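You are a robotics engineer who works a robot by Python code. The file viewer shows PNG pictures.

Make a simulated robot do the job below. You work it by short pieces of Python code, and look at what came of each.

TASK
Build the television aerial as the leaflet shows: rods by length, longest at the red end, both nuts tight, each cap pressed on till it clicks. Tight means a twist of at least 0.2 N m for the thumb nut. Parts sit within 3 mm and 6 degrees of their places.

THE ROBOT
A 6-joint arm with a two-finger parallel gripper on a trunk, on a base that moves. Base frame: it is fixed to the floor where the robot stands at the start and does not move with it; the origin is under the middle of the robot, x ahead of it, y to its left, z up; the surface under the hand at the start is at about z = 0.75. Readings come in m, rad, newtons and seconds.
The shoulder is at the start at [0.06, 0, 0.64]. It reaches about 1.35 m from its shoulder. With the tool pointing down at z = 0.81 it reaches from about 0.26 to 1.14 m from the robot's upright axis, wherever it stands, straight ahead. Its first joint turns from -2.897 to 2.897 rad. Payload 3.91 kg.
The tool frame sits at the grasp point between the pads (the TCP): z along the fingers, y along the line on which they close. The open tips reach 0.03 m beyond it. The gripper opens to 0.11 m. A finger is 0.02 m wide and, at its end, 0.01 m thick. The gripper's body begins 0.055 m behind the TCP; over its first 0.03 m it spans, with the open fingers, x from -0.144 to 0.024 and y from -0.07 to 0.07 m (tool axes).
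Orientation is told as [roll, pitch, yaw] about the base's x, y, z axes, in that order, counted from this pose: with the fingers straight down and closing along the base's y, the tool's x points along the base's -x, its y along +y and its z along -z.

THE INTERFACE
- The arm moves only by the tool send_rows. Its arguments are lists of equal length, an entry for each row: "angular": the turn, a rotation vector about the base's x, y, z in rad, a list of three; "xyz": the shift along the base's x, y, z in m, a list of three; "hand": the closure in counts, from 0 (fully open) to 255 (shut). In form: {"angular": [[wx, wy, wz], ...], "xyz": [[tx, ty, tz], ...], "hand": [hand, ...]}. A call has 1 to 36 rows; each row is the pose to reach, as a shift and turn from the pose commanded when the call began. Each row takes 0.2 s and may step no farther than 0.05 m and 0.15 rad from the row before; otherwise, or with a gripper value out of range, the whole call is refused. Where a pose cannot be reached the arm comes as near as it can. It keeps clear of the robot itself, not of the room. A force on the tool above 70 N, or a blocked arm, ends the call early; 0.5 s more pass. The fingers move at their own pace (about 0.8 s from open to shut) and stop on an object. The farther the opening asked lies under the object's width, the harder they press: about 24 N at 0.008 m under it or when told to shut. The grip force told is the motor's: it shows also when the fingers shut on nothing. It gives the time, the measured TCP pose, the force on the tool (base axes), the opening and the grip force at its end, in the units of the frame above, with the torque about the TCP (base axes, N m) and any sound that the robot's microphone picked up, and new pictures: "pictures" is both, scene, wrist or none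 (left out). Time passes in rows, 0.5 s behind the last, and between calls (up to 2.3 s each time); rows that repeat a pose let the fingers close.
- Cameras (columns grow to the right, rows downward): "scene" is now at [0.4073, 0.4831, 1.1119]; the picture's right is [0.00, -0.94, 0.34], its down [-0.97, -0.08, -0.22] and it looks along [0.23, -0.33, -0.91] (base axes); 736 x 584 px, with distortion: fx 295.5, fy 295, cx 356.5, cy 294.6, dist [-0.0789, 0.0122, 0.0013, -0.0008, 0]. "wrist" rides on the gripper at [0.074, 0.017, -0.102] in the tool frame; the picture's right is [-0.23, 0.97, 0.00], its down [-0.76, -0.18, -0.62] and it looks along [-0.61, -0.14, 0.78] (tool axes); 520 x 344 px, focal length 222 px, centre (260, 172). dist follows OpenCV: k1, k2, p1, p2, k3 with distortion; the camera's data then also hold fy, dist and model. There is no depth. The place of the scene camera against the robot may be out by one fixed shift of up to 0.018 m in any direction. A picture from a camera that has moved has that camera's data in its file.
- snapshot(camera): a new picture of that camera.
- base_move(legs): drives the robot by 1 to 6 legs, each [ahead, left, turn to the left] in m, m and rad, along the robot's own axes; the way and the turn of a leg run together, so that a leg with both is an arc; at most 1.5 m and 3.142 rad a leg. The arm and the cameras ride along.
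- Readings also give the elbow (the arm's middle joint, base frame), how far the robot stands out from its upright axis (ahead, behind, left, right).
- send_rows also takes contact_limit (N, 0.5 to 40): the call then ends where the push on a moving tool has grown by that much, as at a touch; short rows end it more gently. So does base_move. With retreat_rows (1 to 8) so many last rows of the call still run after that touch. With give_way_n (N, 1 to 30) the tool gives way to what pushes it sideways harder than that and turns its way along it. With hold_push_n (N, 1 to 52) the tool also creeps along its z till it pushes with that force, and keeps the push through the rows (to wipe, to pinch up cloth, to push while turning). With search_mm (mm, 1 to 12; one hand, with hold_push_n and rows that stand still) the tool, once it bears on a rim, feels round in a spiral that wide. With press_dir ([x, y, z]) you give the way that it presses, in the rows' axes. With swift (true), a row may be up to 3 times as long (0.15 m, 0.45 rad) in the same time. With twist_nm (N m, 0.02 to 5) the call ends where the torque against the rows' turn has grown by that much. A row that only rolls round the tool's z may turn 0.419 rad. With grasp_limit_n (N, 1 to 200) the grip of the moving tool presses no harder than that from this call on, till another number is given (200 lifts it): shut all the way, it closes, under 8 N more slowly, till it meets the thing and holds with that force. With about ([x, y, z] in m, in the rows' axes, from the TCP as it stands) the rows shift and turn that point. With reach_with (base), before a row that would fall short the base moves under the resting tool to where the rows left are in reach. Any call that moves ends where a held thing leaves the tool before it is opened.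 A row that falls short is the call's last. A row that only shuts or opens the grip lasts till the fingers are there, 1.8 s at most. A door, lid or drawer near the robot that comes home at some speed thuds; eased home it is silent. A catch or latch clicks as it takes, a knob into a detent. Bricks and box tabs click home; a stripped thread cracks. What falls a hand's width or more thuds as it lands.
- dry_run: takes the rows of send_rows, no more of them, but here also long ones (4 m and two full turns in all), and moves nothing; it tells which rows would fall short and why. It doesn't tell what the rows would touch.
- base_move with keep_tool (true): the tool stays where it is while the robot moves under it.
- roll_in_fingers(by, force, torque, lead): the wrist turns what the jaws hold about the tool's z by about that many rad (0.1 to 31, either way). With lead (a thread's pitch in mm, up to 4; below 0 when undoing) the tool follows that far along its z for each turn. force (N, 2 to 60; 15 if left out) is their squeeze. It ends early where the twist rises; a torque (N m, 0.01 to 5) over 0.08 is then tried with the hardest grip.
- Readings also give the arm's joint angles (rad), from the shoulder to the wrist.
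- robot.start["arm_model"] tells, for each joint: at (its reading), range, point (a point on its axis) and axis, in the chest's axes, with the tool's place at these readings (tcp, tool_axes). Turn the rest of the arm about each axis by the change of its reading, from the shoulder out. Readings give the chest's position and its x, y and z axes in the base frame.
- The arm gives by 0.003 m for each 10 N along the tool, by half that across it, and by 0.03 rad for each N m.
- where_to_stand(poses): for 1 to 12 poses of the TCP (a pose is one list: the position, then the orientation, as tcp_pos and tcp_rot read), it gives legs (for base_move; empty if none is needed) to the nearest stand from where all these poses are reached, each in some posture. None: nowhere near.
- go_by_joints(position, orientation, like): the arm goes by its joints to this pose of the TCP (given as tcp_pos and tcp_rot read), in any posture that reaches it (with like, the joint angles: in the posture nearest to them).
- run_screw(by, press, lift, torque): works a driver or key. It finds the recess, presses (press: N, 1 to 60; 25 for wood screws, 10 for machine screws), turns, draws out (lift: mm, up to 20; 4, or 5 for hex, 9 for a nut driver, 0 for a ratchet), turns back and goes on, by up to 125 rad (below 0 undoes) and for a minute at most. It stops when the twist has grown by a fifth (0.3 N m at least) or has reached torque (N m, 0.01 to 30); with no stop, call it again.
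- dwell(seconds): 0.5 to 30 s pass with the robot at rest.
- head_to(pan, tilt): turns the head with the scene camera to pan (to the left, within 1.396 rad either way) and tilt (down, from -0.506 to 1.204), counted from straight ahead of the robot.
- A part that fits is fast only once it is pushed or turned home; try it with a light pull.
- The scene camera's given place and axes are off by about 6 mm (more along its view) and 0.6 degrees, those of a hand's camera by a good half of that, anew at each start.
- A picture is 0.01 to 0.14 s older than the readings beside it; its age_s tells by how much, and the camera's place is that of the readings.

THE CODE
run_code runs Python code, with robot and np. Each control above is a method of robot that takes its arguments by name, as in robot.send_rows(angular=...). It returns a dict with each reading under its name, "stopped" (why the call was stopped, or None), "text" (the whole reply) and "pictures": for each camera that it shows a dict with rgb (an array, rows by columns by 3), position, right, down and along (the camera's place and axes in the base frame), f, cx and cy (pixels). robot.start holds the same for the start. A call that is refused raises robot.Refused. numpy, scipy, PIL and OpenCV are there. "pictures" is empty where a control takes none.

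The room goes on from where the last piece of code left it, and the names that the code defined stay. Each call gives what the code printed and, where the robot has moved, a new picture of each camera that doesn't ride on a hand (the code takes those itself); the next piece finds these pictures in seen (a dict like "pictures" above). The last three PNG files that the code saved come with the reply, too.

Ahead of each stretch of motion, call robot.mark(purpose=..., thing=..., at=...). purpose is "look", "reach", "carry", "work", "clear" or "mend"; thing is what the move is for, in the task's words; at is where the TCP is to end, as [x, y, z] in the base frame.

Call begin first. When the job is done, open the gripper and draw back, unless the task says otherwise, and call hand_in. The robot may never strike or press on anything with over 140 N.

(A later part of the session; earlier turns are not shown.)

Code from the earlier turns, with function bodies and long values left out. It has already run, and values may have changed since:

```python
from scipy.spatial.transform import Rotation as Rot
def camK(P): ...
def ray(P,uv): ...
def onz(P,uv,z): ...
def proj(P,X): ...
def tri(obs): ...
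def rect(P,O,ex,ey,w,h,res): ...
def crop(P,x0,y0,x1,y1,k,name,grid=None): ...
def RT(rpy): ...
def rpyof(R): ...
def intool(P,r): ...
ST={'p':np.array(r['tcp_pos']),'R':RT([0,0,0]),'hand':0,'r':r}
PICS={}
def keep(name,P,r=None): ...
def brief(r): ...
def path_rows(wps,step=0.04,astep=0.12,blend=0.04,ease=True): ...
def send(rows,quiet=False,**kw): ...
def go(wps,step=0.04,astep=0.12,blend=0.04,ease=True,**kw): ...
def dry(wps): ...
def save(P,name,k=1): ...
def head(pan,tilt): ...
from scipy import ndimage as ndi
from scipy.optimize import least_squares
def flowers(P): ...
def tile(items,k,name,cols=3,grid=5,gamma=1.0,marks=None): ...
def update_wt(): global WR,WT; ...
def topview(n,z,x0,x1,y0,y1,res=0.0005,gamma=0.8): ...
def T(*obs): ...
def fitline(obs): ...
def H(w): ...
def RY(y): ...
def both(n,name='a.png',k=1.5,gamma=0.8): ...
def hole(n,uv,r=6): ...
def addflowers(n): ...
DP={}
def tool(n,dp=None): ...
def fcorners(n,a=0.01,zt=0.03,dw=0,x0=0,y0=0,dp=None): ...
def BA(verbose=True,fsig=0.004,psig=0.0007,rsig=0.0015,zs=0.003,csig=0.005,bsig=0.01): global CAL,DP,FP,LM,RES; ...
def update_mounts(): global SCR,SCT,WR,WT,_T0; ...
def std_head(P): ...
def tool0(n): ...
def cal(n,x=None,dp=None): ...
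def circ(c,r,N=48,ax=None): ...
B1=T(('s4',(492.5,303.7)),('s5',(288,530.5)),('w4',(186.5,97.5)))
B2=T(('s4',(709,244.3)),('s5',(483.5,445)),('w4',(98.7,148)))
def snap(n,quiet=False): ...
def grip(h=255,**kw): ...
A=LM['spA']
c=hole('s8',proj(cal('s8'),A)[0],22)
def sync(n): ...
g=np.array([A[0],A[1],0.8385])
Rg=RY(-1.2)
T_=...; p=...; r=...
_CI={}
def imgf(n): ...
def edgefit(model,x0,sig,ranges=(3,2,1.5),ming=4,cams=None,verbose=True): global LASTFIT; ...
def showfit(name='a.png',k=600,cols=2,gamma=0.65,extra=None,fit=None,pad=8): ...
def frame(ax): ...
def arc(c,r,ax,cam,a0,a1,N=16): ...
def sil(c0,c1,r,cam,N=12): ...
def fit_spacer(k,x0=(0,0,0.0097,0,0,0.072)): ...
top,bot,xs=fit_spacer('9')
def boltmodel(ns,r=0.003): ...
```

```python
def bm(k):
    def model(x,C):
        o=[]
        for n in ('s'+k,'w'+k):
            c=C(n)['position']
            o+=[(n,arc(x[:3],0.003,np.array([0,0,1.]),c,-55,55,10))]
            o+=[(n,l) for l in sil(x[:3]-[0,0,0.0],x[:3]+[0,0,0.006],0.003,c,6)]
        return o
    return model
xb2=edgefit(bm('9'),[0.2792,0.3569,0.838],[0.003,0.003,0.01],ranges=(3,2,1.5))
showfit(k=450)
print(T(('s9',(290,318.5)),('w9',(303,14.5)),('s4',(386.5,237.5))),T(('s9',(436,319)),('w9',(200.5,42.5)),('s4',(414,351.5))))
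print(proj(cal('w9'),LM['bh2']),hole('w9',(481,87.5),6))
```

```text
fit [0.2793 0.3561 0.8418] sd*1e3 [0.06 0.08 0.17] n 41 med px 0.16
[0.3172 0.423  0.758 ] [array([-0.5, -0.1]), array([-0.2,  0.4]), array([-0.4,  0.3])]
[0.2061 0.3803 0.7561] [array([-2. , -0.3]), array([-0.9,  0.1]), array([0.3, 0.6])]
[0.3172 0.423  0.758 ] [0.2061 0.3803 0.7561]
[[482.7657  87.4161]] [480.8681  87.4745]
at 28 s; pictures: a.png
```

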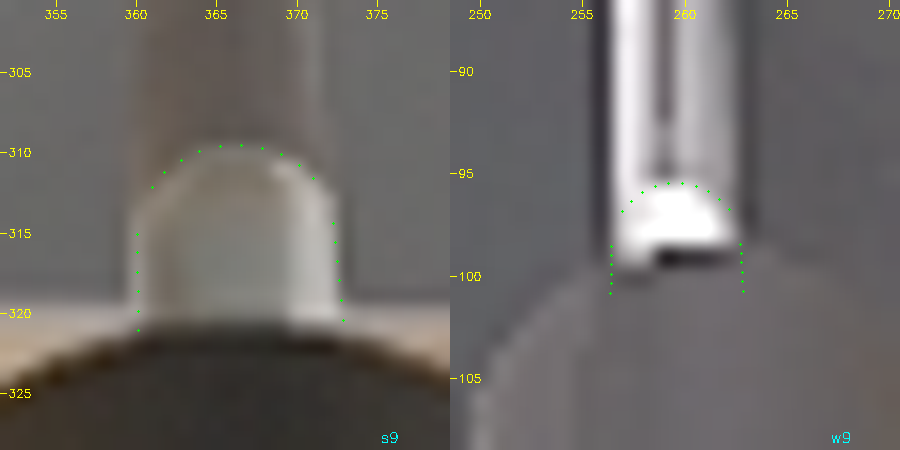

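```python
def rot_to(a,b):
    a=a/np.linalg.norm(a);b=np.array(b,float)/np.linalg.norm(b); v=np.cross(a,b); s_=np.linalg.norm(v)
    return Rot.from_rotvec(v/(s_+1e-12)*np.arctan2(s_,a@b)).as_matrix()
def pose_for(pt,D,target):
    """tool pose after turning by D so that held point pt (world now) lands on target"""
    return np.array(target)-D@(pt-ST['p']), D@ST['R']
sync('9')
D=rot_to(bot-top,[0,0,-1]); pg,Rg=pose_for(bot,D,[xb2[0],xb2[1],0.858])
r=go([(pg,Rg)],step=0.005)
p,T_=snap('10'); top,bot,xs=fit_spacer('10',xs); xb2=edgefit(bm('10'),xb2,[0.003,0.003,0.0003],ranges=(3,2,1.5)); print(top,bot); showfit(k=450)
```

```text
t 29.3 stop None p [0.2784, 0.3584, 0.9409] rot [0.0, -0.006, -1.199] F [-0.3, 0.1, -0.8] T [0.03, 0.0, 0.0] w 0.0184 g 24.1
   > joints allow a turn about the tool's z of: [0.698, -5.236]
true tcp [0.2795 0.3574 0.9395] [-0.0003 -0.0049 -1.1997]  cmd-true mm [-0.2 -1.2 -2. ] mrad [1.8 5.9 0.4]
fit [-0.0002 -0.0001  0.0098  0.0015  0.0051  0.0697] sd*1e3 [0.04 0.03 0.02 0.87 0.6  0.13] n 146 med px 0.16
fit [0.2796 0.3569 0.8404] sd*1e3 [0.07 0.09 0.21] n 36 med px 0.38
[0.2795 0.3572 0.9298] [0.2799 0.3571 0.8601]
at 29 s; pictures: scene, a.png
```

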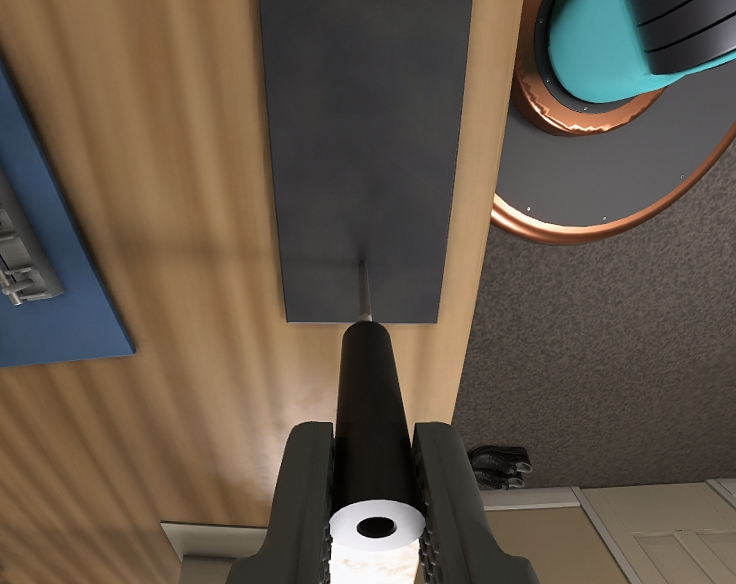

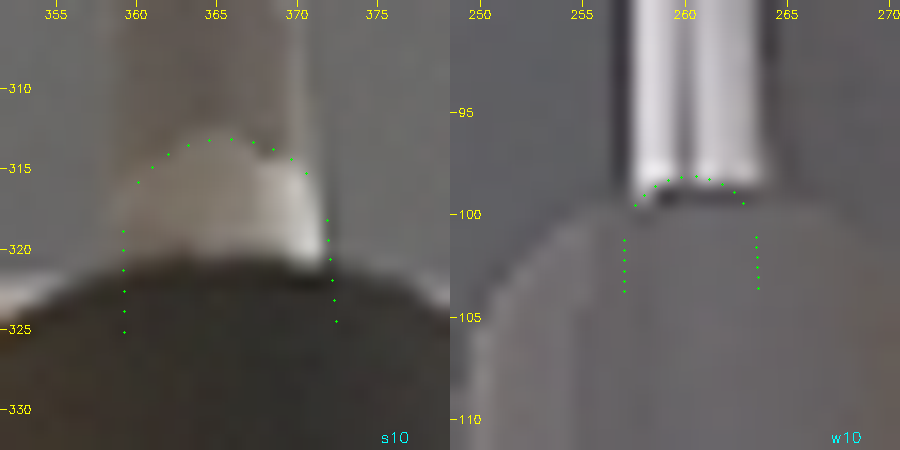

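```python
sync('10')
g=ST['p']+[-0.0002,-0.0003,0.755-bot[2]]
r=go([(g,)],step=0.005,ease=False,contact_limit=6)
p,T_=snap('11'); both('11')
```

```text
t 34.2 stop stopped in row 22: the force on the tool changed by as much as was asked; the commanded pose now lies on the row's line, as far along as the tool got p [0.2801, 0.3566, 0.8441] rot [0.0, -0.006, -1.199] F [2.3, -1.4, -1.3] T [-0.02, -0.03, 0.0] w 0.0184 g 23.7
   > joints allow a turn about the tool's z of: [0.698, -5.236]
   > stopped in row 22: the force on the tool changed by as much as was asked; the commanded pose now lies on the row's line, as far along as the tool got
true tcp [0.2798 0.3562 0.8429] [-0.0009 -0.0054 -1.1986]  cmd-true mm [0.3 0.4 1.2] mrad [ 0.6 -0.4 -1. ]
at 34 s; pictures: scene, a.png
```

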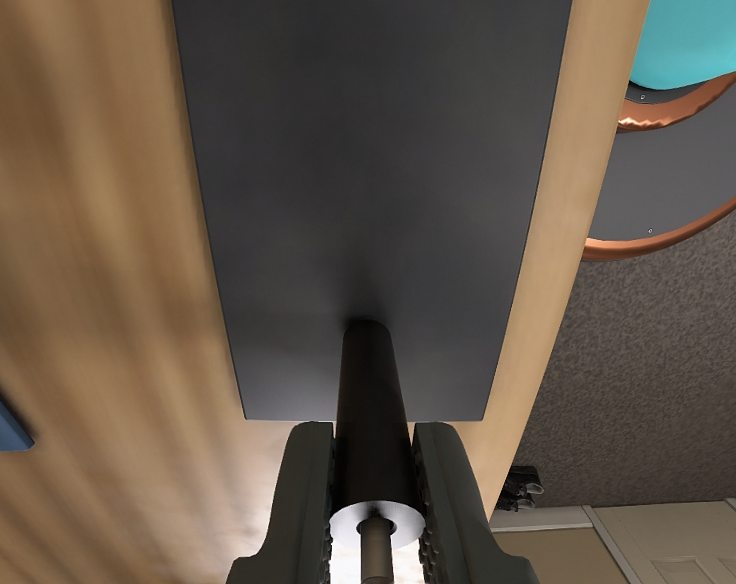

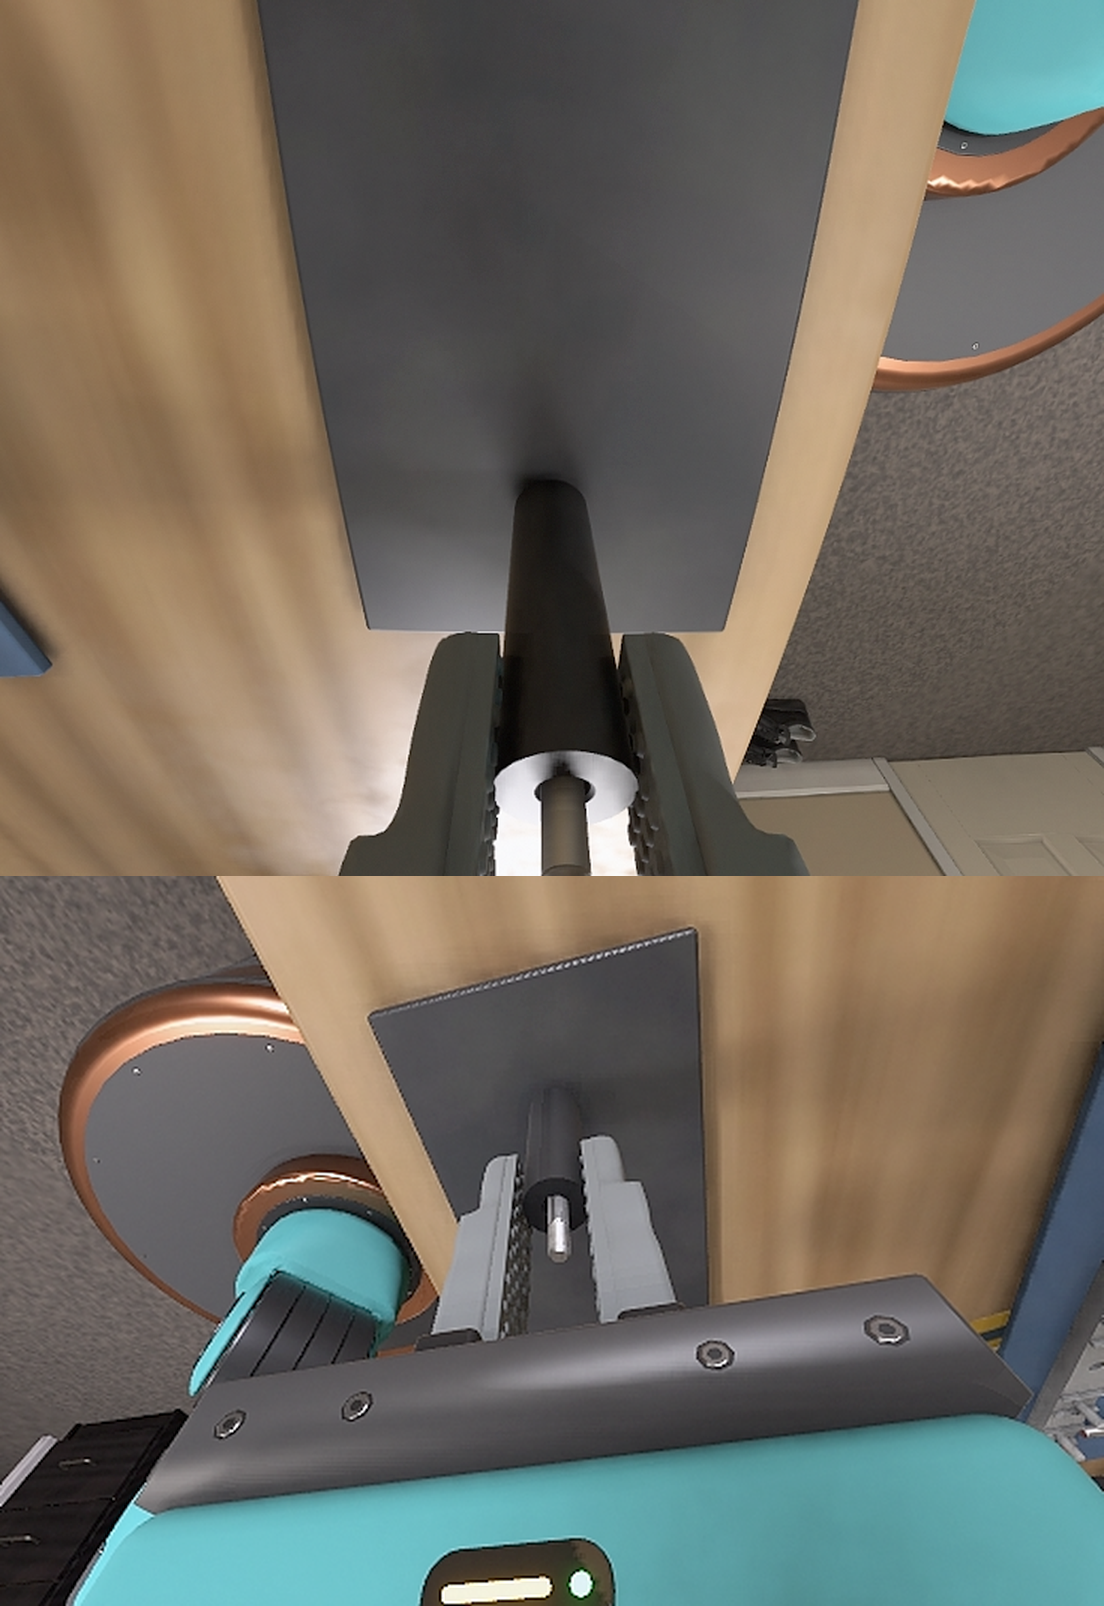

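```python
top,bot,xs=fit_spacer('11',xs); print(top,bot)
c1=T(('s11',(244.5,418.5)),('w11',(327,26)));c2=T(('s11',(483,420)),('w11',(173.5,66.5)))
tile([('s11',244.5,418.5,10,[proj(cal('s11'),c1)]),('w11',327,26,10,[proj(cal('w11'),c1)]),('s11',483,420,10,[proj(cal('s11'),c2)]),('w11',173.5,66.5,10,[proj(cal('w11'),c2)])],350,'a.png',4)
```

```text
fit [-0.     -0.      0.0097 -0.0042  0.0003  0.0705] sd*1e3 [0.05 0.03 0.03 1.62 0.63 0.26] n 126 med px 0.16
[0.2798 0.3561 0.8331] [0.28   0.3555 0.7626]
[0.3178 0.4224 0.7598] [array([ 0.5, -0. ]), array([0.3, 0. ])]
[0.2075 0.3794 0.7601] [array([-1.2, -0.2]), array([-0.7,  0.4])]
at 34 s; pictures: a.png
```

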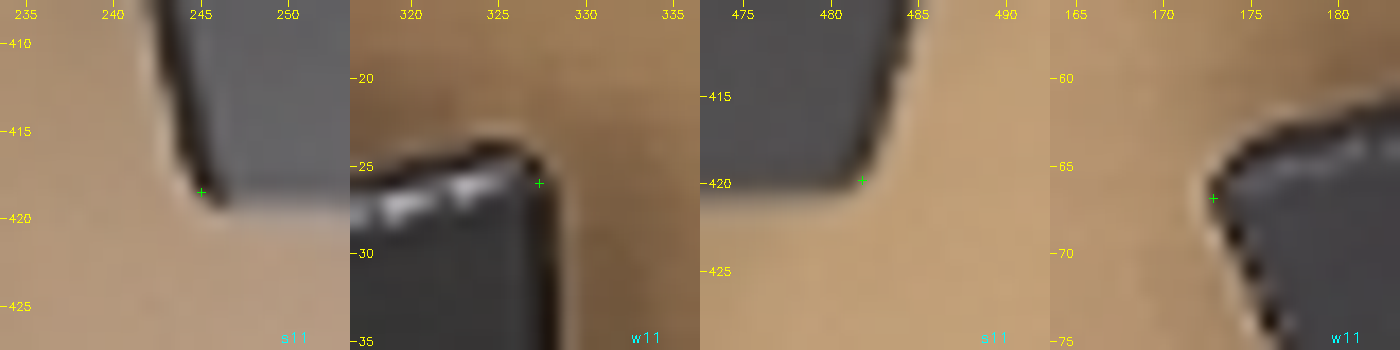

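```python
sync('11')
robot.mark(purpose='clear',thing='first spacer',at=[0.28,0.356,0.905])
g=ST['p']-[0,0,0.002]
r=send([(g,ST['R'],255),(g,ST['R'],H(0.045)),(g,ST['R'],H(0.045))],quiet=True)
Bp=LM['spB']
robot.mark(purpose='reach',thing='second spacer',at=[Bp[0],Bp[1],0.8385])
r=go([([g[0],g[1],0.915],),([0.5,0.33,0.925],RY(-1.2)),([Bp[0],Bp[1],0.90],),([Bp[0],Bp[1],0.8385],)],step=0.045,blend=0.025)
p,T_=snap('12')
c=hole('s12',proj(cal('s12'),Bp)[0],22); c2=hole('w12',proj(cal('w12'),Bp)[0],8); Bm=T(('s12',c),('w12',c2)); print(T_.T@(Bm-p)*1000)
```

```text
t 39.4 stop None p [0.9259, 0.2612, 0.8377] rot [-0.001, 0.003, -1.204] F [0.7, 0.2, -0.7] T [0.02, -0.03, 0.01] w 0.0448 g 0.0
   > joints allow a turn about the tool's z of: [1.396, -4.363]
true tcp [0.9255 0.2611 0.8378] [-0.0017  0.0033 -1.2035]  cmd-true mm [ 2.7 -1.1  0.7] mrad [-2.5 -2.8  3.5]
[0.9273 0.2594 0.8262] [array([-0.6, -0.1]), array([-0.2,  0. ])]
[-2.2881  1.0857 11.6178]
at 39 s; pictures: scene
```

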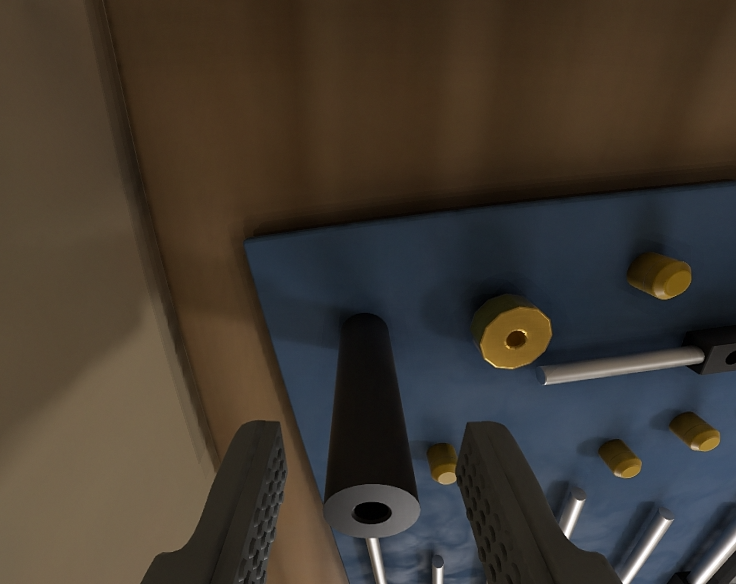

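```python
sync('12')
top,bot,xs=fit_spacer('12',[-0.002,0.001,0.010,0,0,0.07]); print(top,bot)
g=np.array([top[0],top[1],top[2]+0.0097]); Rg=RY(-1.2)
r=send([(g,Rg,H(0.038)),(g,Rg,H(0.03)),(g,Rg,255),(g,Rg,255)])
robot.mark(purpose='carry',thing='second spacer',at=[B2[0],B2[1],0.841])
if 0.015<r['gripper_width']<0.022:
    r=go([([g[0]-0.005,g[1],0.90],),([0.83,0.25,0.96],),([0.42,0.215,0.96],),([B2[0],B2[1],0.945],)],step=0.045)
    p,T_=snap('13'); top,bot,xs=fit_spacer('13',[0,0,0.0097,0,0,0.07]); print(top,bot); f1=LASTFIT
    xb2=edgefit(bm('13'),[B2[0],B2[1],0.8415],[0.003,0.003,0.002],ranges=(4,2,1.5)); showfit(k=450); showfit('b.png',k=450,fit=f1)
```

```text
fit [-0.0018  0.0012  0.0103 -0.0147 -0.0028  0.0709] sd*1e3 [0.08 0.09 0.05 1.55 1.59 0.15] n 128 med px 0.3
[0.9273 0.2598 0.8276] [0.9272 0.259  0.7567]
t 40.6 stop None p [0.9271, 0.261, 0.838] rot [-0.002, 0.001, -1.204] F [-0.3, 0.8, 0.5] T [0.03, -0.01, -0.01] w 0.0188 g 24.4
   > mean force: [-0.01, 0.08, 0.03]
   > joints allow a turn about the tool's z of: [1.396, -4.363]
t 44.7 stop None p [0.3379, 0.2074, 0.9469] rot [-0.002, 0.003, -1.204] F [-0.2, 0.2, -0.4] T [0.02, -0.02, 0.03] w 0.0188 g 24.3
   > joints allow a turn about the tool's z of: [1.047, -4.712]
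true tcp [0.3381 0.2072 0.947 ] [-0.0029  0.0029 -1.203 ]  cmd-true mm [-0.5  1.  -2. ] mrad [-1.6 -3.8  3. ]
fit [-0.001  -0.      0.0092  0.0001 -0.0009  0.0698] sd*1e3 [0.04 0.03 0.02 1.09 0.68 0.17] n 143 med px 0.22
[0.3384 0.2063 0.9378] [0.3381 0.2064 0.868 ]
fit [0.338  0.2072 0.843 ] sd*1e3 [0.06 0.08 0.18] n 43 med px 0.21
at 45 s; pictures: scene, a.png, b.png
```

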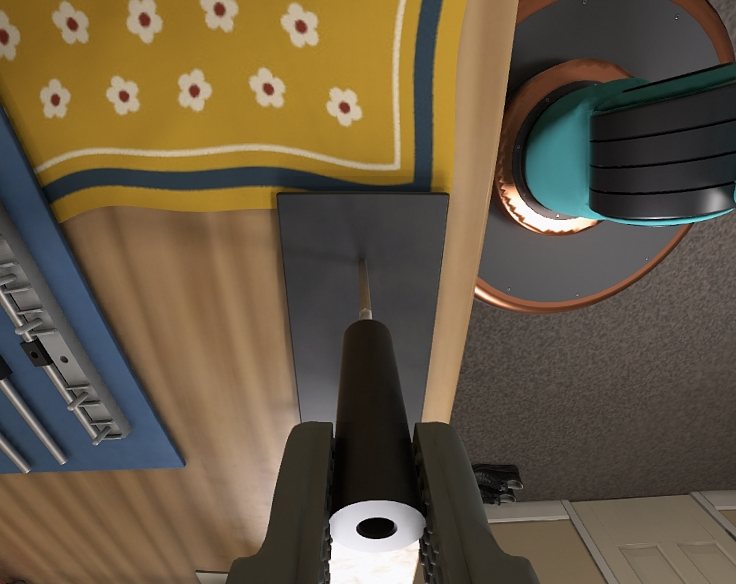

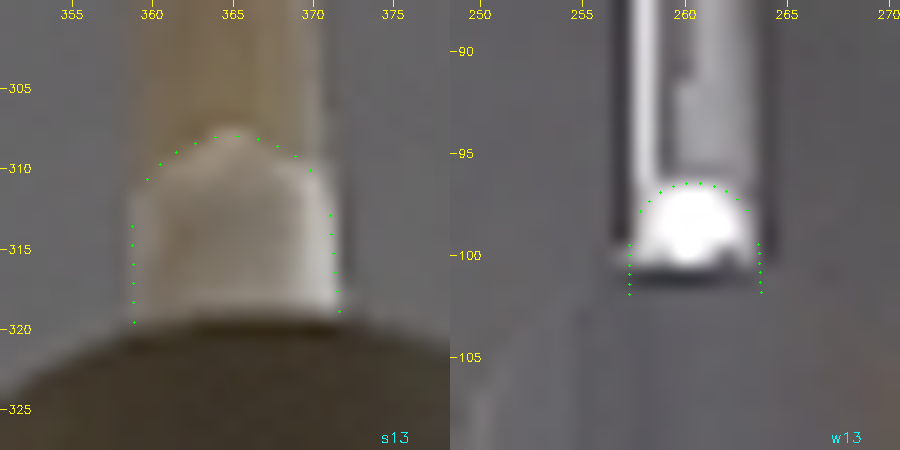

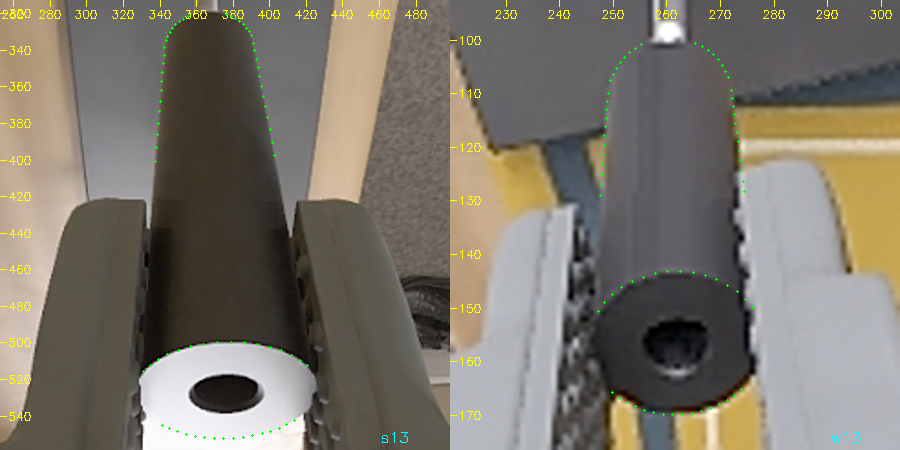

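```python
sync('13')
p1=ST['p']+np.r_[xb2[:2]-bot[:2],-0.008]; p2=p1.copy(); p2[2]=ST['p'][2]+0.7605-bot[2]
r=go([(p1,),(p2,)],step=0.005,ease=False,blend=0.002,contact_limit=6)
p,T_=snap('14'); top,bot,xs=fit_spacer('14',xs); print(top,bot); both('14')
```

```text
t 49.5 stop None p [0.3386, 0.2084, 0.8412] rot [-0.002, 0.001, -1.204] F [-3.4, -1.8, 0.8] T [-0.03, 0.0, 0.0] w 0.0187 g 23.9
   > joints allow a turn about the tool's z of: [1.047, -4.712]
true tcp [0.3392 0.2086 0.8407] [-0.0033  0.0022 -1.2043]  cmd-true mm [-1.2 -0.7 -1.1] mrad [ 0.8 -0.1  1.3]
fit [-0.001  -0.      0.0092 -0.0027 -0.0018  0.0699] sd*1e3 [0.04 0.03 0.03 0.97 0.6  0.15] n 136 med px 0.17
[0.3395 0.2077 0.8314] [0.3392 0.2075 0.7616]
at 50 s; pictures: scene, a.png
```

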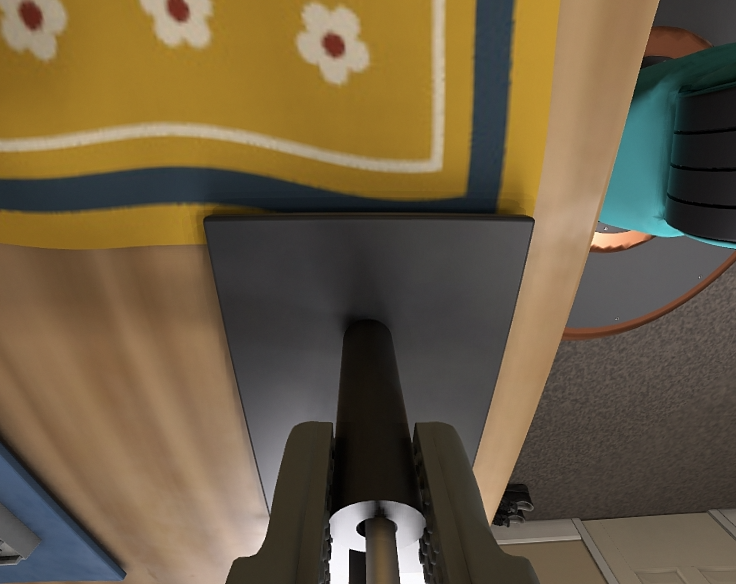

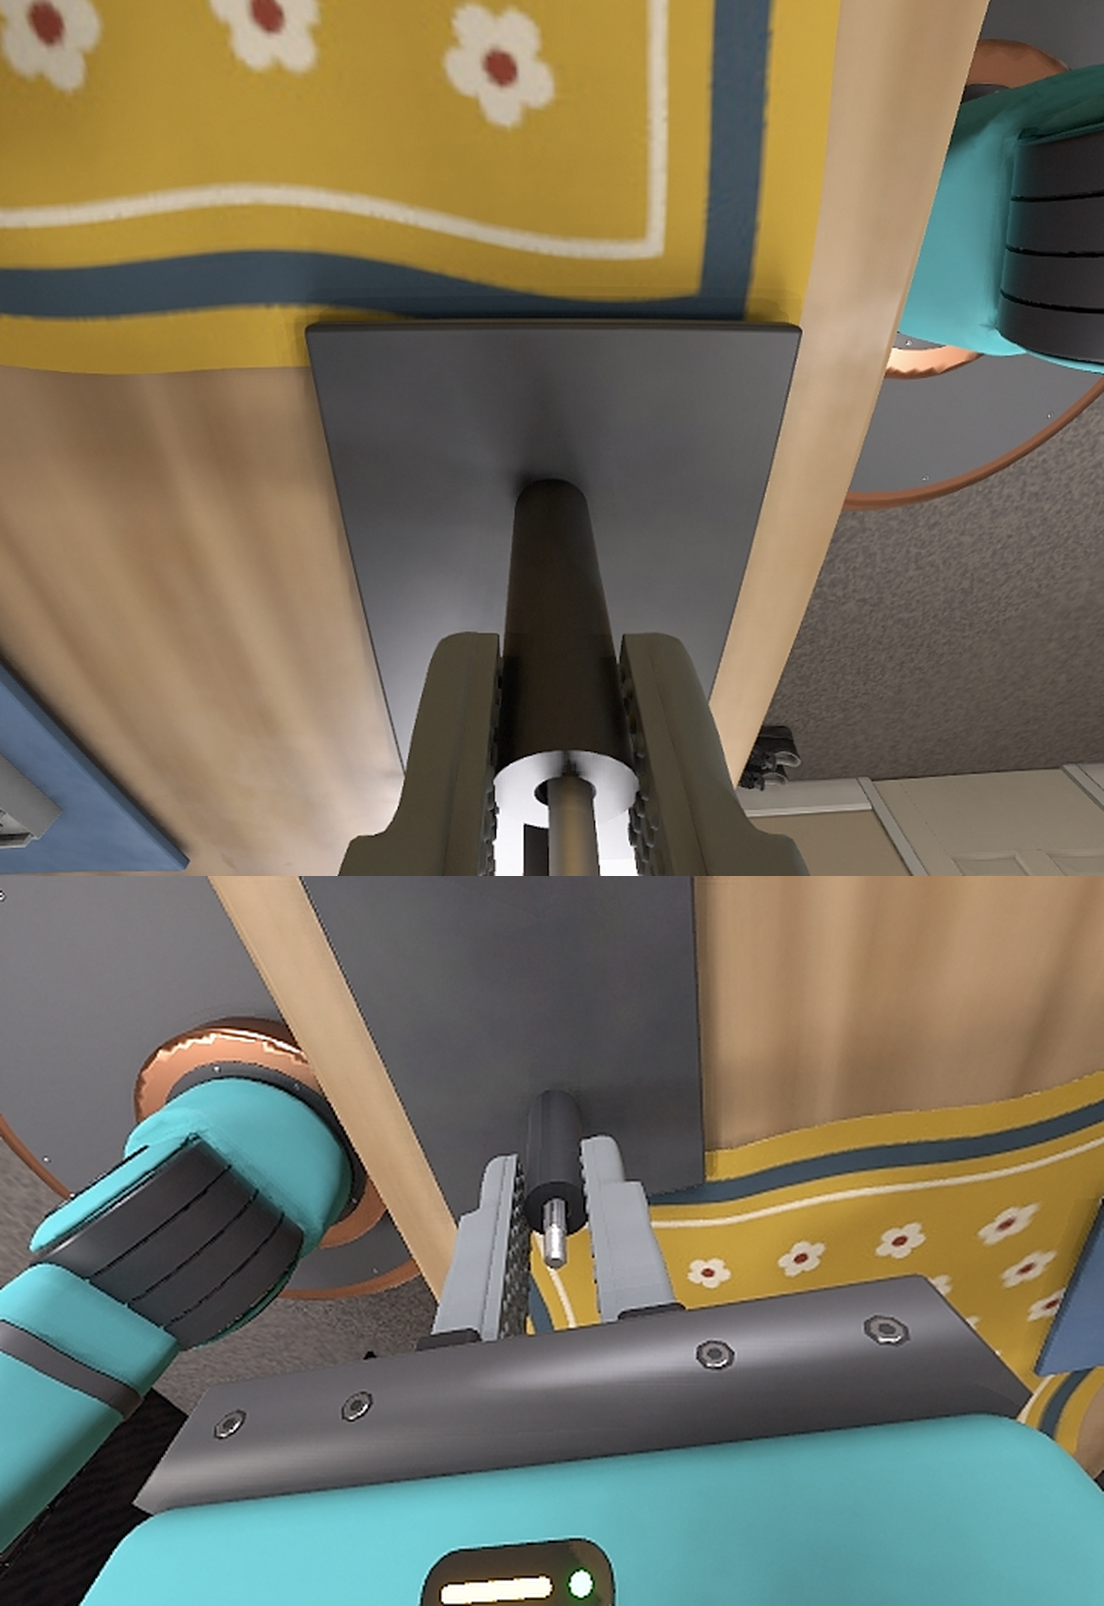

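```python
sync('14')
robot.mark(purpose='clear',thing='second spacer',at=[0.338,0.208,0.905])
g=ST['p']+[-0.0008,-0.0005,-0.001]
r=send([(g,ST['R'],255),(g,ST['R'],H(0.04)),(g,ST['R'],H(0.04))],quiet=True)
bc=(LM['bh1']+LM['bh2'])/2; bd=(LM['bh1']-LM['bh2']); bd[2]=0; bd/=np.linalg.norm(bd); yb=np.arctan2(bd[1],bd[0]); print(bc,yb)
robot.mark(purpose='reach',thing='boom',at=[bc[0],bc[1],0.793])
r=go([([g[0],g[1],0.91],),([0.47,0.26,0.905],),([bc[0],bc[1],0.855],RY(yb),H(0.034))],step=0.045,blend=0.025)
p,T_=snap('15'); both('15')
```

```text
[0.5943 0.3139 0.7712] -1.0645771701519855
t 53.1 stop None p [0.5924, 0.3149, 0.8522] rot [0.004, -0.002, -1.062] F [0.5, 0.1, -0.6] T [-0.04, 0.01, -0.02] w 0.0345 g 0.1
   > joints allow a turn about the tool's z of: [1.396, -4.538]
true tcp [0.5933 0.315  0.8522] [ 0.005  -0.0015 -1.0617]  cmd-true mm [ 0.9 -1.1  2.8] mrad [-1.2  5.1 -2.9]
at 53 s; pictures: scene, a.png
```

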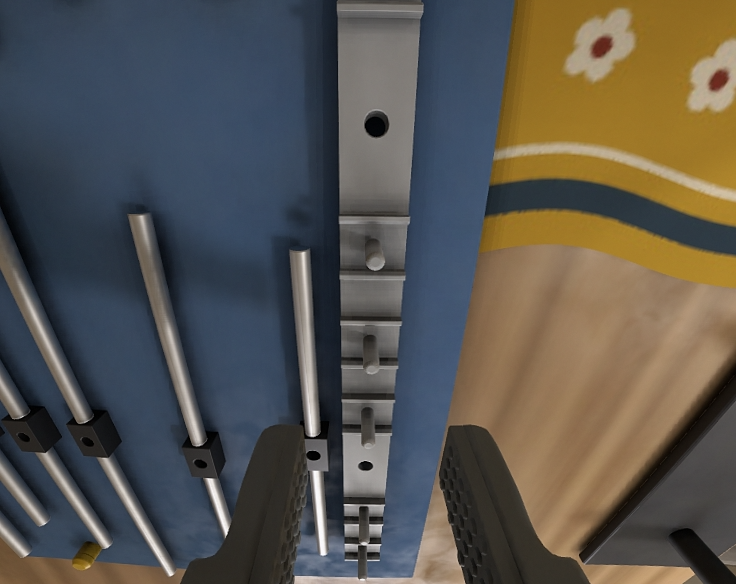

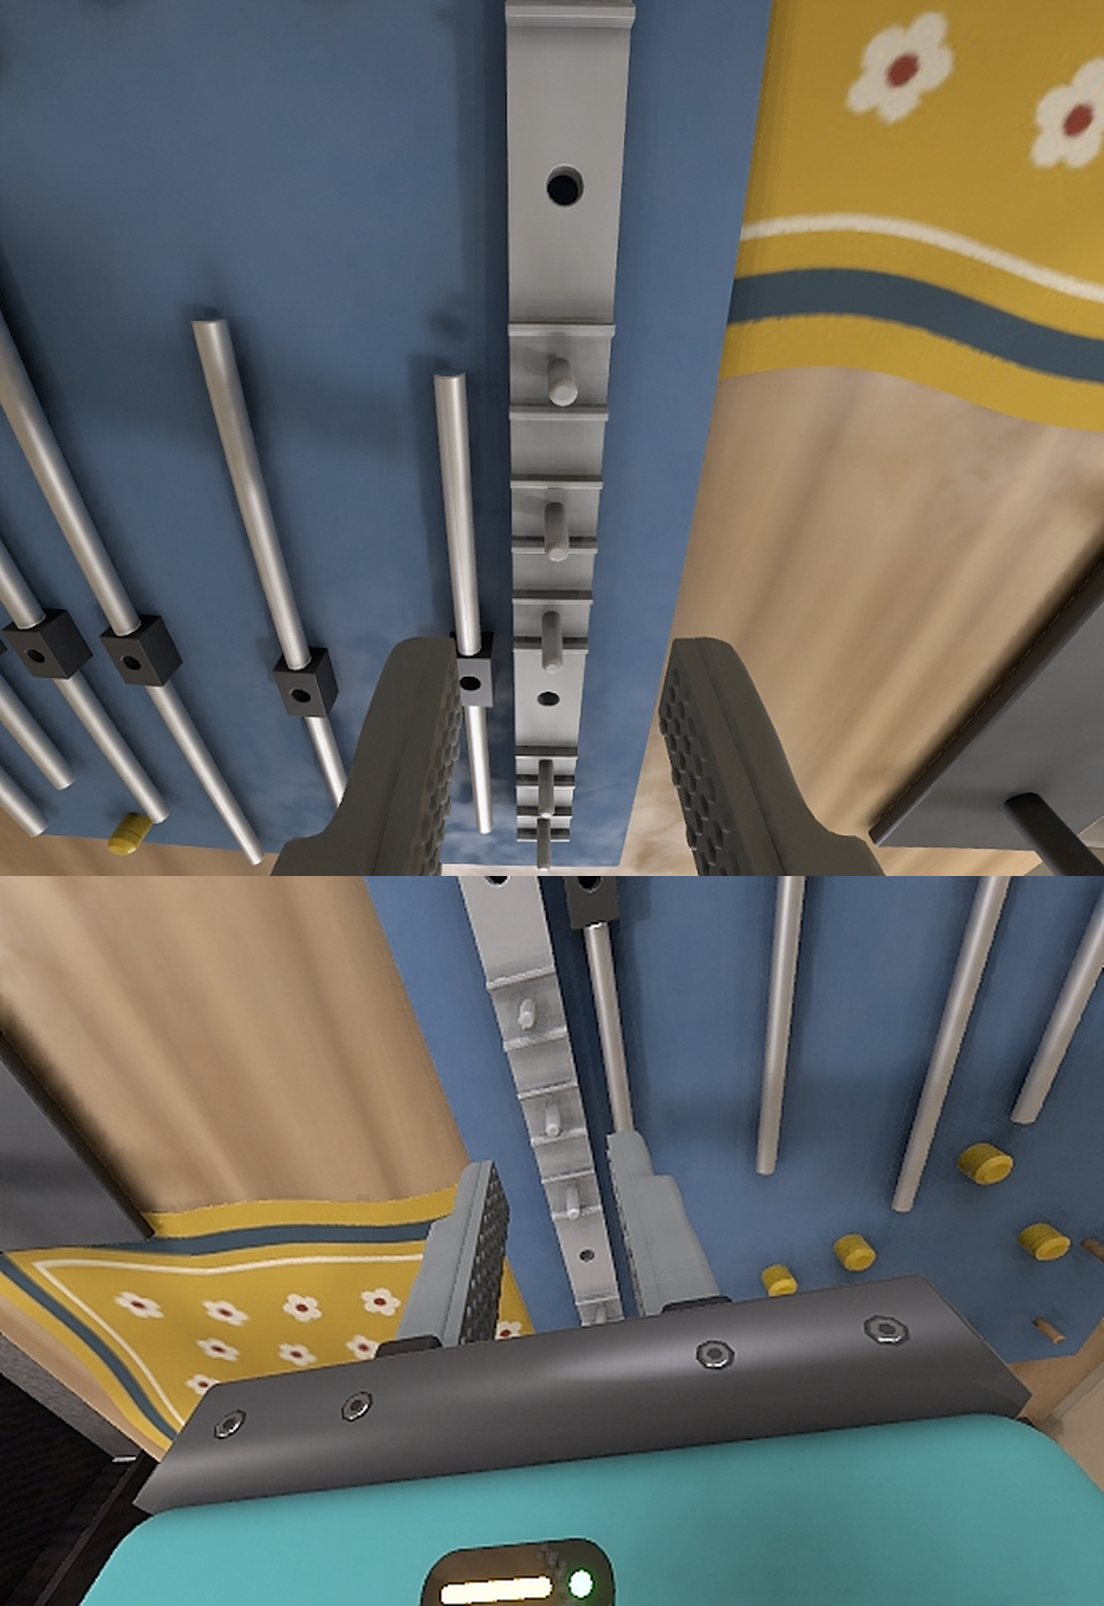

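```python
def FR(x):
    return np.array(x[:3]),Rot.from_euler('xyz',[x[3],x[4],x[5]]).as_matrix()
def seg(a,b,N=10): return np.linspace(np.array(a,float),np.array(b,float),N)
def m1(x,C):
    O,R=FR(x); hw,hr=x[6:8]; W=lambda q:O+np.array(q)@R.T; o=[]
    for n,rngs,hs in [('s15',[(0.058,0.10),(-0.10,-0.058),(0.014,0.026)],[0.08,-0.08]),('w15',[(-0.085,-0.058),(0.058,0.1)],[0.08])]:
        for a,b in rngs:
            for s_ in (1,-1): o.append((n,W(seg([a,s_*hw,0],[b,s_*hw,0]))))
        for h in hs: o.append((n,W(circ([h,0,0],hr,24))))
    return o
xb=edgefit(m1,[*bc,0,0,yb,0.012,0.0038],[0.002]*3+[0.003,0.01,0.01,0.002,0.001],ranges=(4,2,1.5))
O,R=FR(xb)
def loc(X): return (np.array(X)-O)@R
print('pegs',[loc(T(('s15',a),('w15',b)))*1000 for a,b in [((374.5,262),(269.5,156.5)),((372,368),(260,118.5)),((368.5,444),(248,66))]])
E=onz(cal('s15'),[(289.7,251),(310.7,251),(305,420),(319,420)],0.7645); print(loc(E)*1000)
tile([('s15',375,250,45),('s15',372,345,40),('w15',250,62,30),('w15',260,118,25),('s15',376,124,50,[np.vstack([u for n,u in LASTFIT if n=='s15'])]),('w15',275,178,25,[np.vstack([u for n,u in LASTFIT if n=='w15'])])],500,'a.png',3,gamma=0.9)
```

```text
fit [ 0.5937  0.3139  0.7711  0.0007  0.002  -1.0663  0.012   0.0039] sd*1e3 [0.02 0.03 0.08 3.07 1.17 0.23 0.02 0.02] n 174 med px 0.1
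[0.6125 0.2798 0.7869] [array([0., 0.]), array([ 0., -0.])]
[0.5932 0.3143 0.7889] [array([-0.4, -0. ]), array([-0.2,  0. ])]
[0.574  0.3497 0.7889] [array([-0.9, -0.1]), array([-0.5,  0.1])]
pegs [array([38.9484,  0.0444, 15.9071]), array([-0.6329, -0.1944, 17.7789]), array([-40.8706,   0.1039,  17.7324])]
[[ 36.0549  31.8809  -6.5247]
 [ 36.1141  23.6446  -6.5189]
 [-53.7826  31.5721  -6.7038]
 [-53.5511  24.2805  -6.6982]]
at 53 s; pictures: a.png
```

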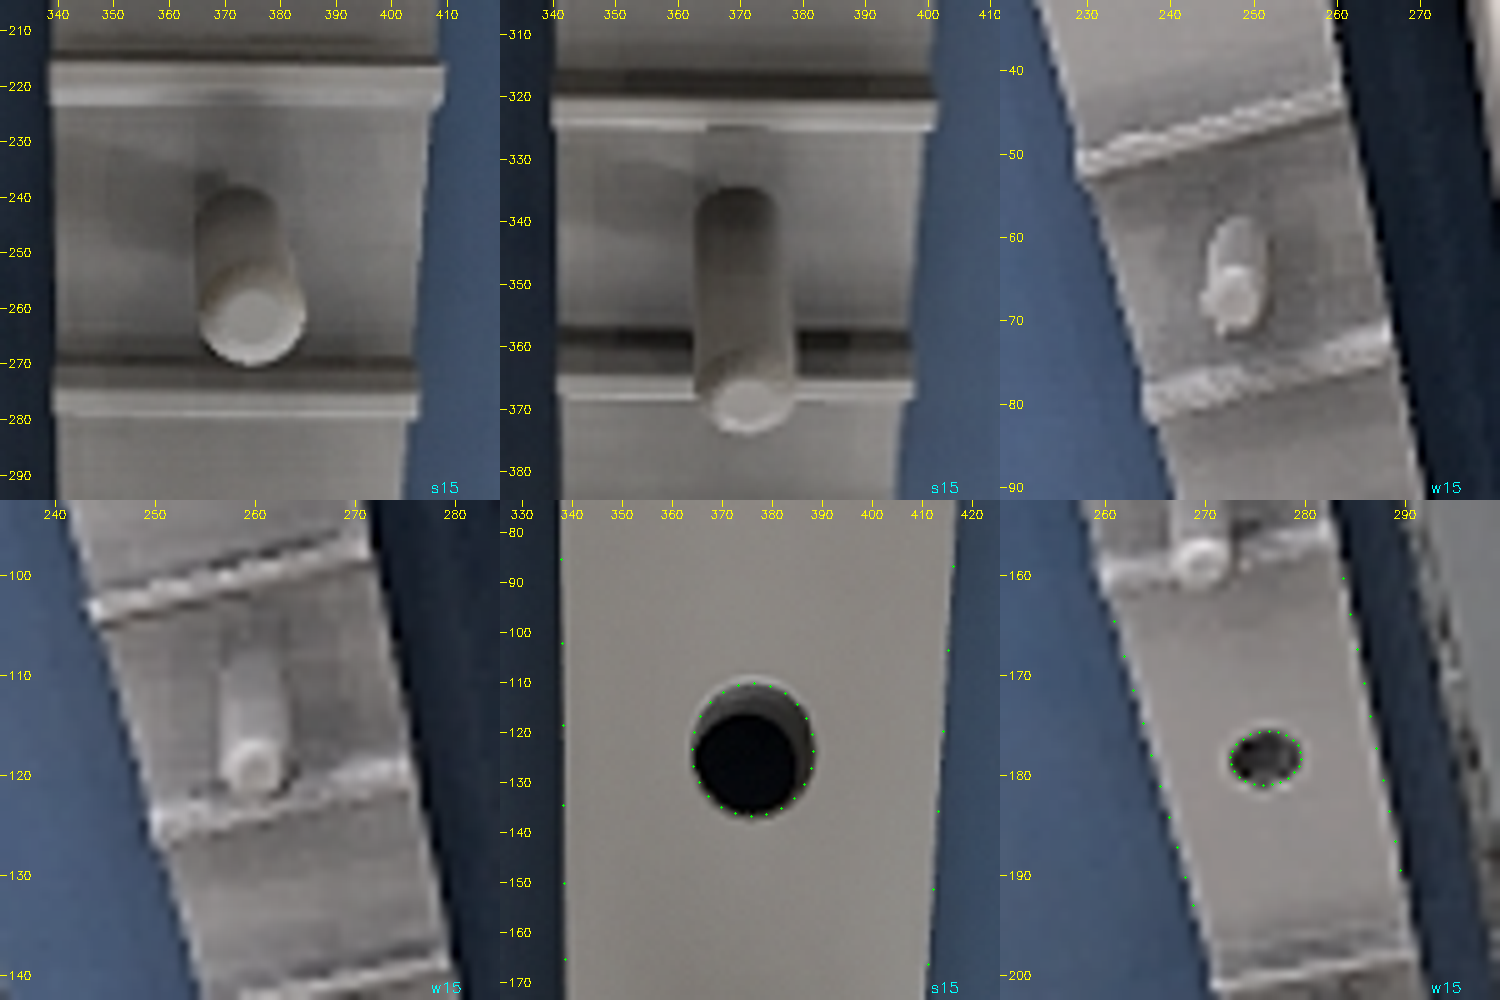

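```python
def ontool(n,uv,axis,val):
    p,T_=tool(n); c,v=ray(cal(n),uv); c=T_.T@(c-p); v=v@T_; t=(val-c[axis])/v[:,axis]; return c+v*t[:,None]
im=PICS['s15']['rgb'].astype(float); pts=[]
for y in range(426,580,8):
    row=im[y,440:640]; g=np.linalg.norm(row[2:]-row[:-2],axis=1); j=np.nonzero(g>35)[0]
    j=j[j>20]
    if len(j): pts.append((440+j[0]+2,y))
print(np.round(np.c_[pts,ontool('s15',pts,0,-0.008)*1000],1))
print(np.round(ontool('s15',[(449,426),(303,425.5)],0,-0.0097)*1000,1))
tile([('s15',490,490,80)],800,'a.png',1,gamma=0.6)
```

```text
[[479.  426.   -8.  -26.6  29.9]
 [490.  434.   -8.  -28.5  27.3]
 [495.  442.   -8.  -28.8  24.9]
 [500.  450.   -8.  -29.   22.6]
 [503.  458.   -8.  -28.8  20.5]
 [507.  466.   -8.  -28.9  18.5]
 [511.  474.   -8.  -28.9  16.5]
 [514.  482.   -8.  -28.8  14.7]
 [518.  490.   -8.  -28.8  12.9]
 [521.  498.   -8.  -28.7  11.2]
 [467.  506.   -8.  -17.1  10.1]
 [527.  514.   -8.  -28.4   8.1]
 [465.  522.   -8.  -15.8   7.1]
 [534.  530.   -8.  -28.3   5.2]
 [469.  538.   -8.  -15.7   4.4]
 [465.  546.   -8.  -14.6   3.1]
 [463.  554.   -8.  -13.8   1.9]
 [465.  562.   -8.  -13.8   0.7]
 [463.  570.   -8.  -13.1  -0.4]
 [464.  578.   -8.  -13.   -1.6]]
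[[ -9.7 -18.2  28.5]
 [ -9.7  17.8  28.6]]
at 53 s; pictures: a.png
```

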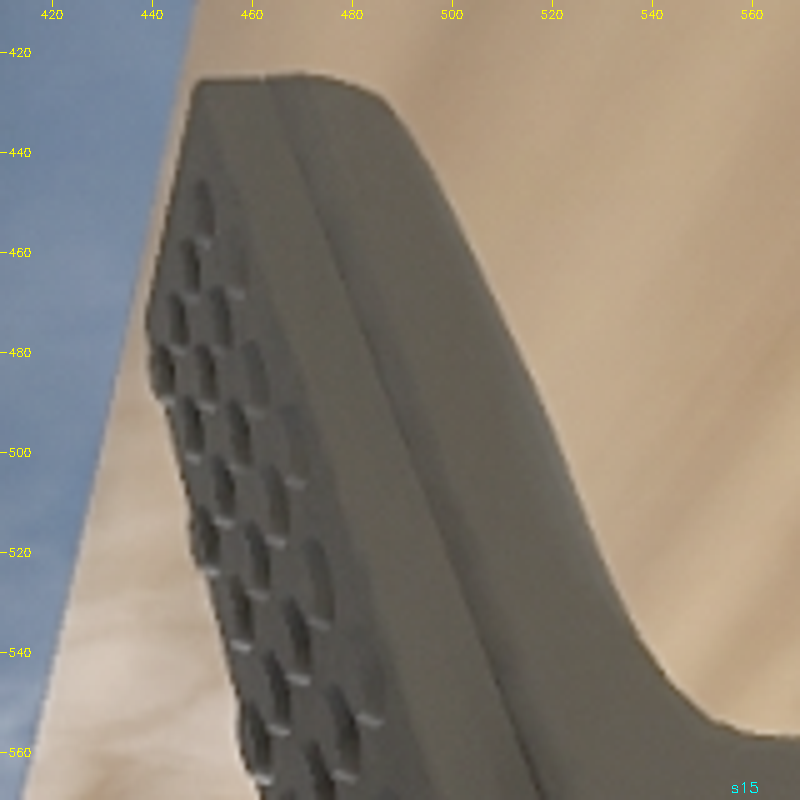

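```python
print(loc(onz(cal('s6'),[(536,95),(561,115)],0.776))*1000, loc(onz(cal('s5'),[(98,238),(119,257)],0.775))*1000)
sync('15')
g=O+R@[0.005,-0.0005,0]; g[2]=0.7711+0.029+0.007
Rg=RY(xb[5])
r=go([(g,Rg,H(0.027))],step=0.02)
p,T_=snap('16')
def mboom(k,parts=None):
    def m(x,C):
        O,R=FR(x); W=lambda q:O+np.array(q)@R.T; o=[]; hw=0.012; hr=0.0039
        for n,rngs,hs in parts or [('s'+k,[(0.056,0.09),(0.014,0.026)],[0.08]),('w'+k,[(-0.068,-0.055),(-0.026,-0.015),(0.058,0.075)],[])]:
            for a,b in rngs:
                for s_ in (1,-1): o.append((n,W(seg([a,s_*hw,0],[b,s_*hw,0]))))
            for h in hs: o.append((n,W(circ([h,0,0],hr,24))))
        return o
    return m
xb6=edgefit(mboom('16'),xb[:6],[0.002,0.002,0.001,0.002,0.003,0.005],ranges=(6,3,1.5))
print('boom in tool',T_.T@(xb6[:3]-p)*1000); showfit('b.png',k=600); both('16')
```

```text
[[197.25    12.1261   5.3106]
 [196.0986 -10.5228   5.3241]] [[-175.9861   10.7727    3.5669]
 [-174.5421  -11.3742    3.5852]]
t 54.4 stop None p [0.5954, 0.3085, 0.8083] rot [0.002, -0.001, -1.061] F [-0.1, -0.7, 0.8] T [-0.02, 0.01, 0.01] w 0.0275 g 0.0
   > joints allow a turn about the tool's z of: [1.396, -4.538]
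true tcp [0.5958 0.3081 0.8087] [ 0.001  -0.0022 -1.0612]  cmd-true mm [-0.2  1.1 -1.6] mrad [ 1.5  2.  -5.1]
fit [ 0.5945  0.3137  0.7711  0.0014  0.0034 -1.0667] sd*1e3 [0.02 0.03 0.11 2.14 1.81 0.31] n 127 med px 0.17
boom in tool [ 5.5903  1.4993 37.6088]
at 54 s; pictures: scene, b.png, a.png
```

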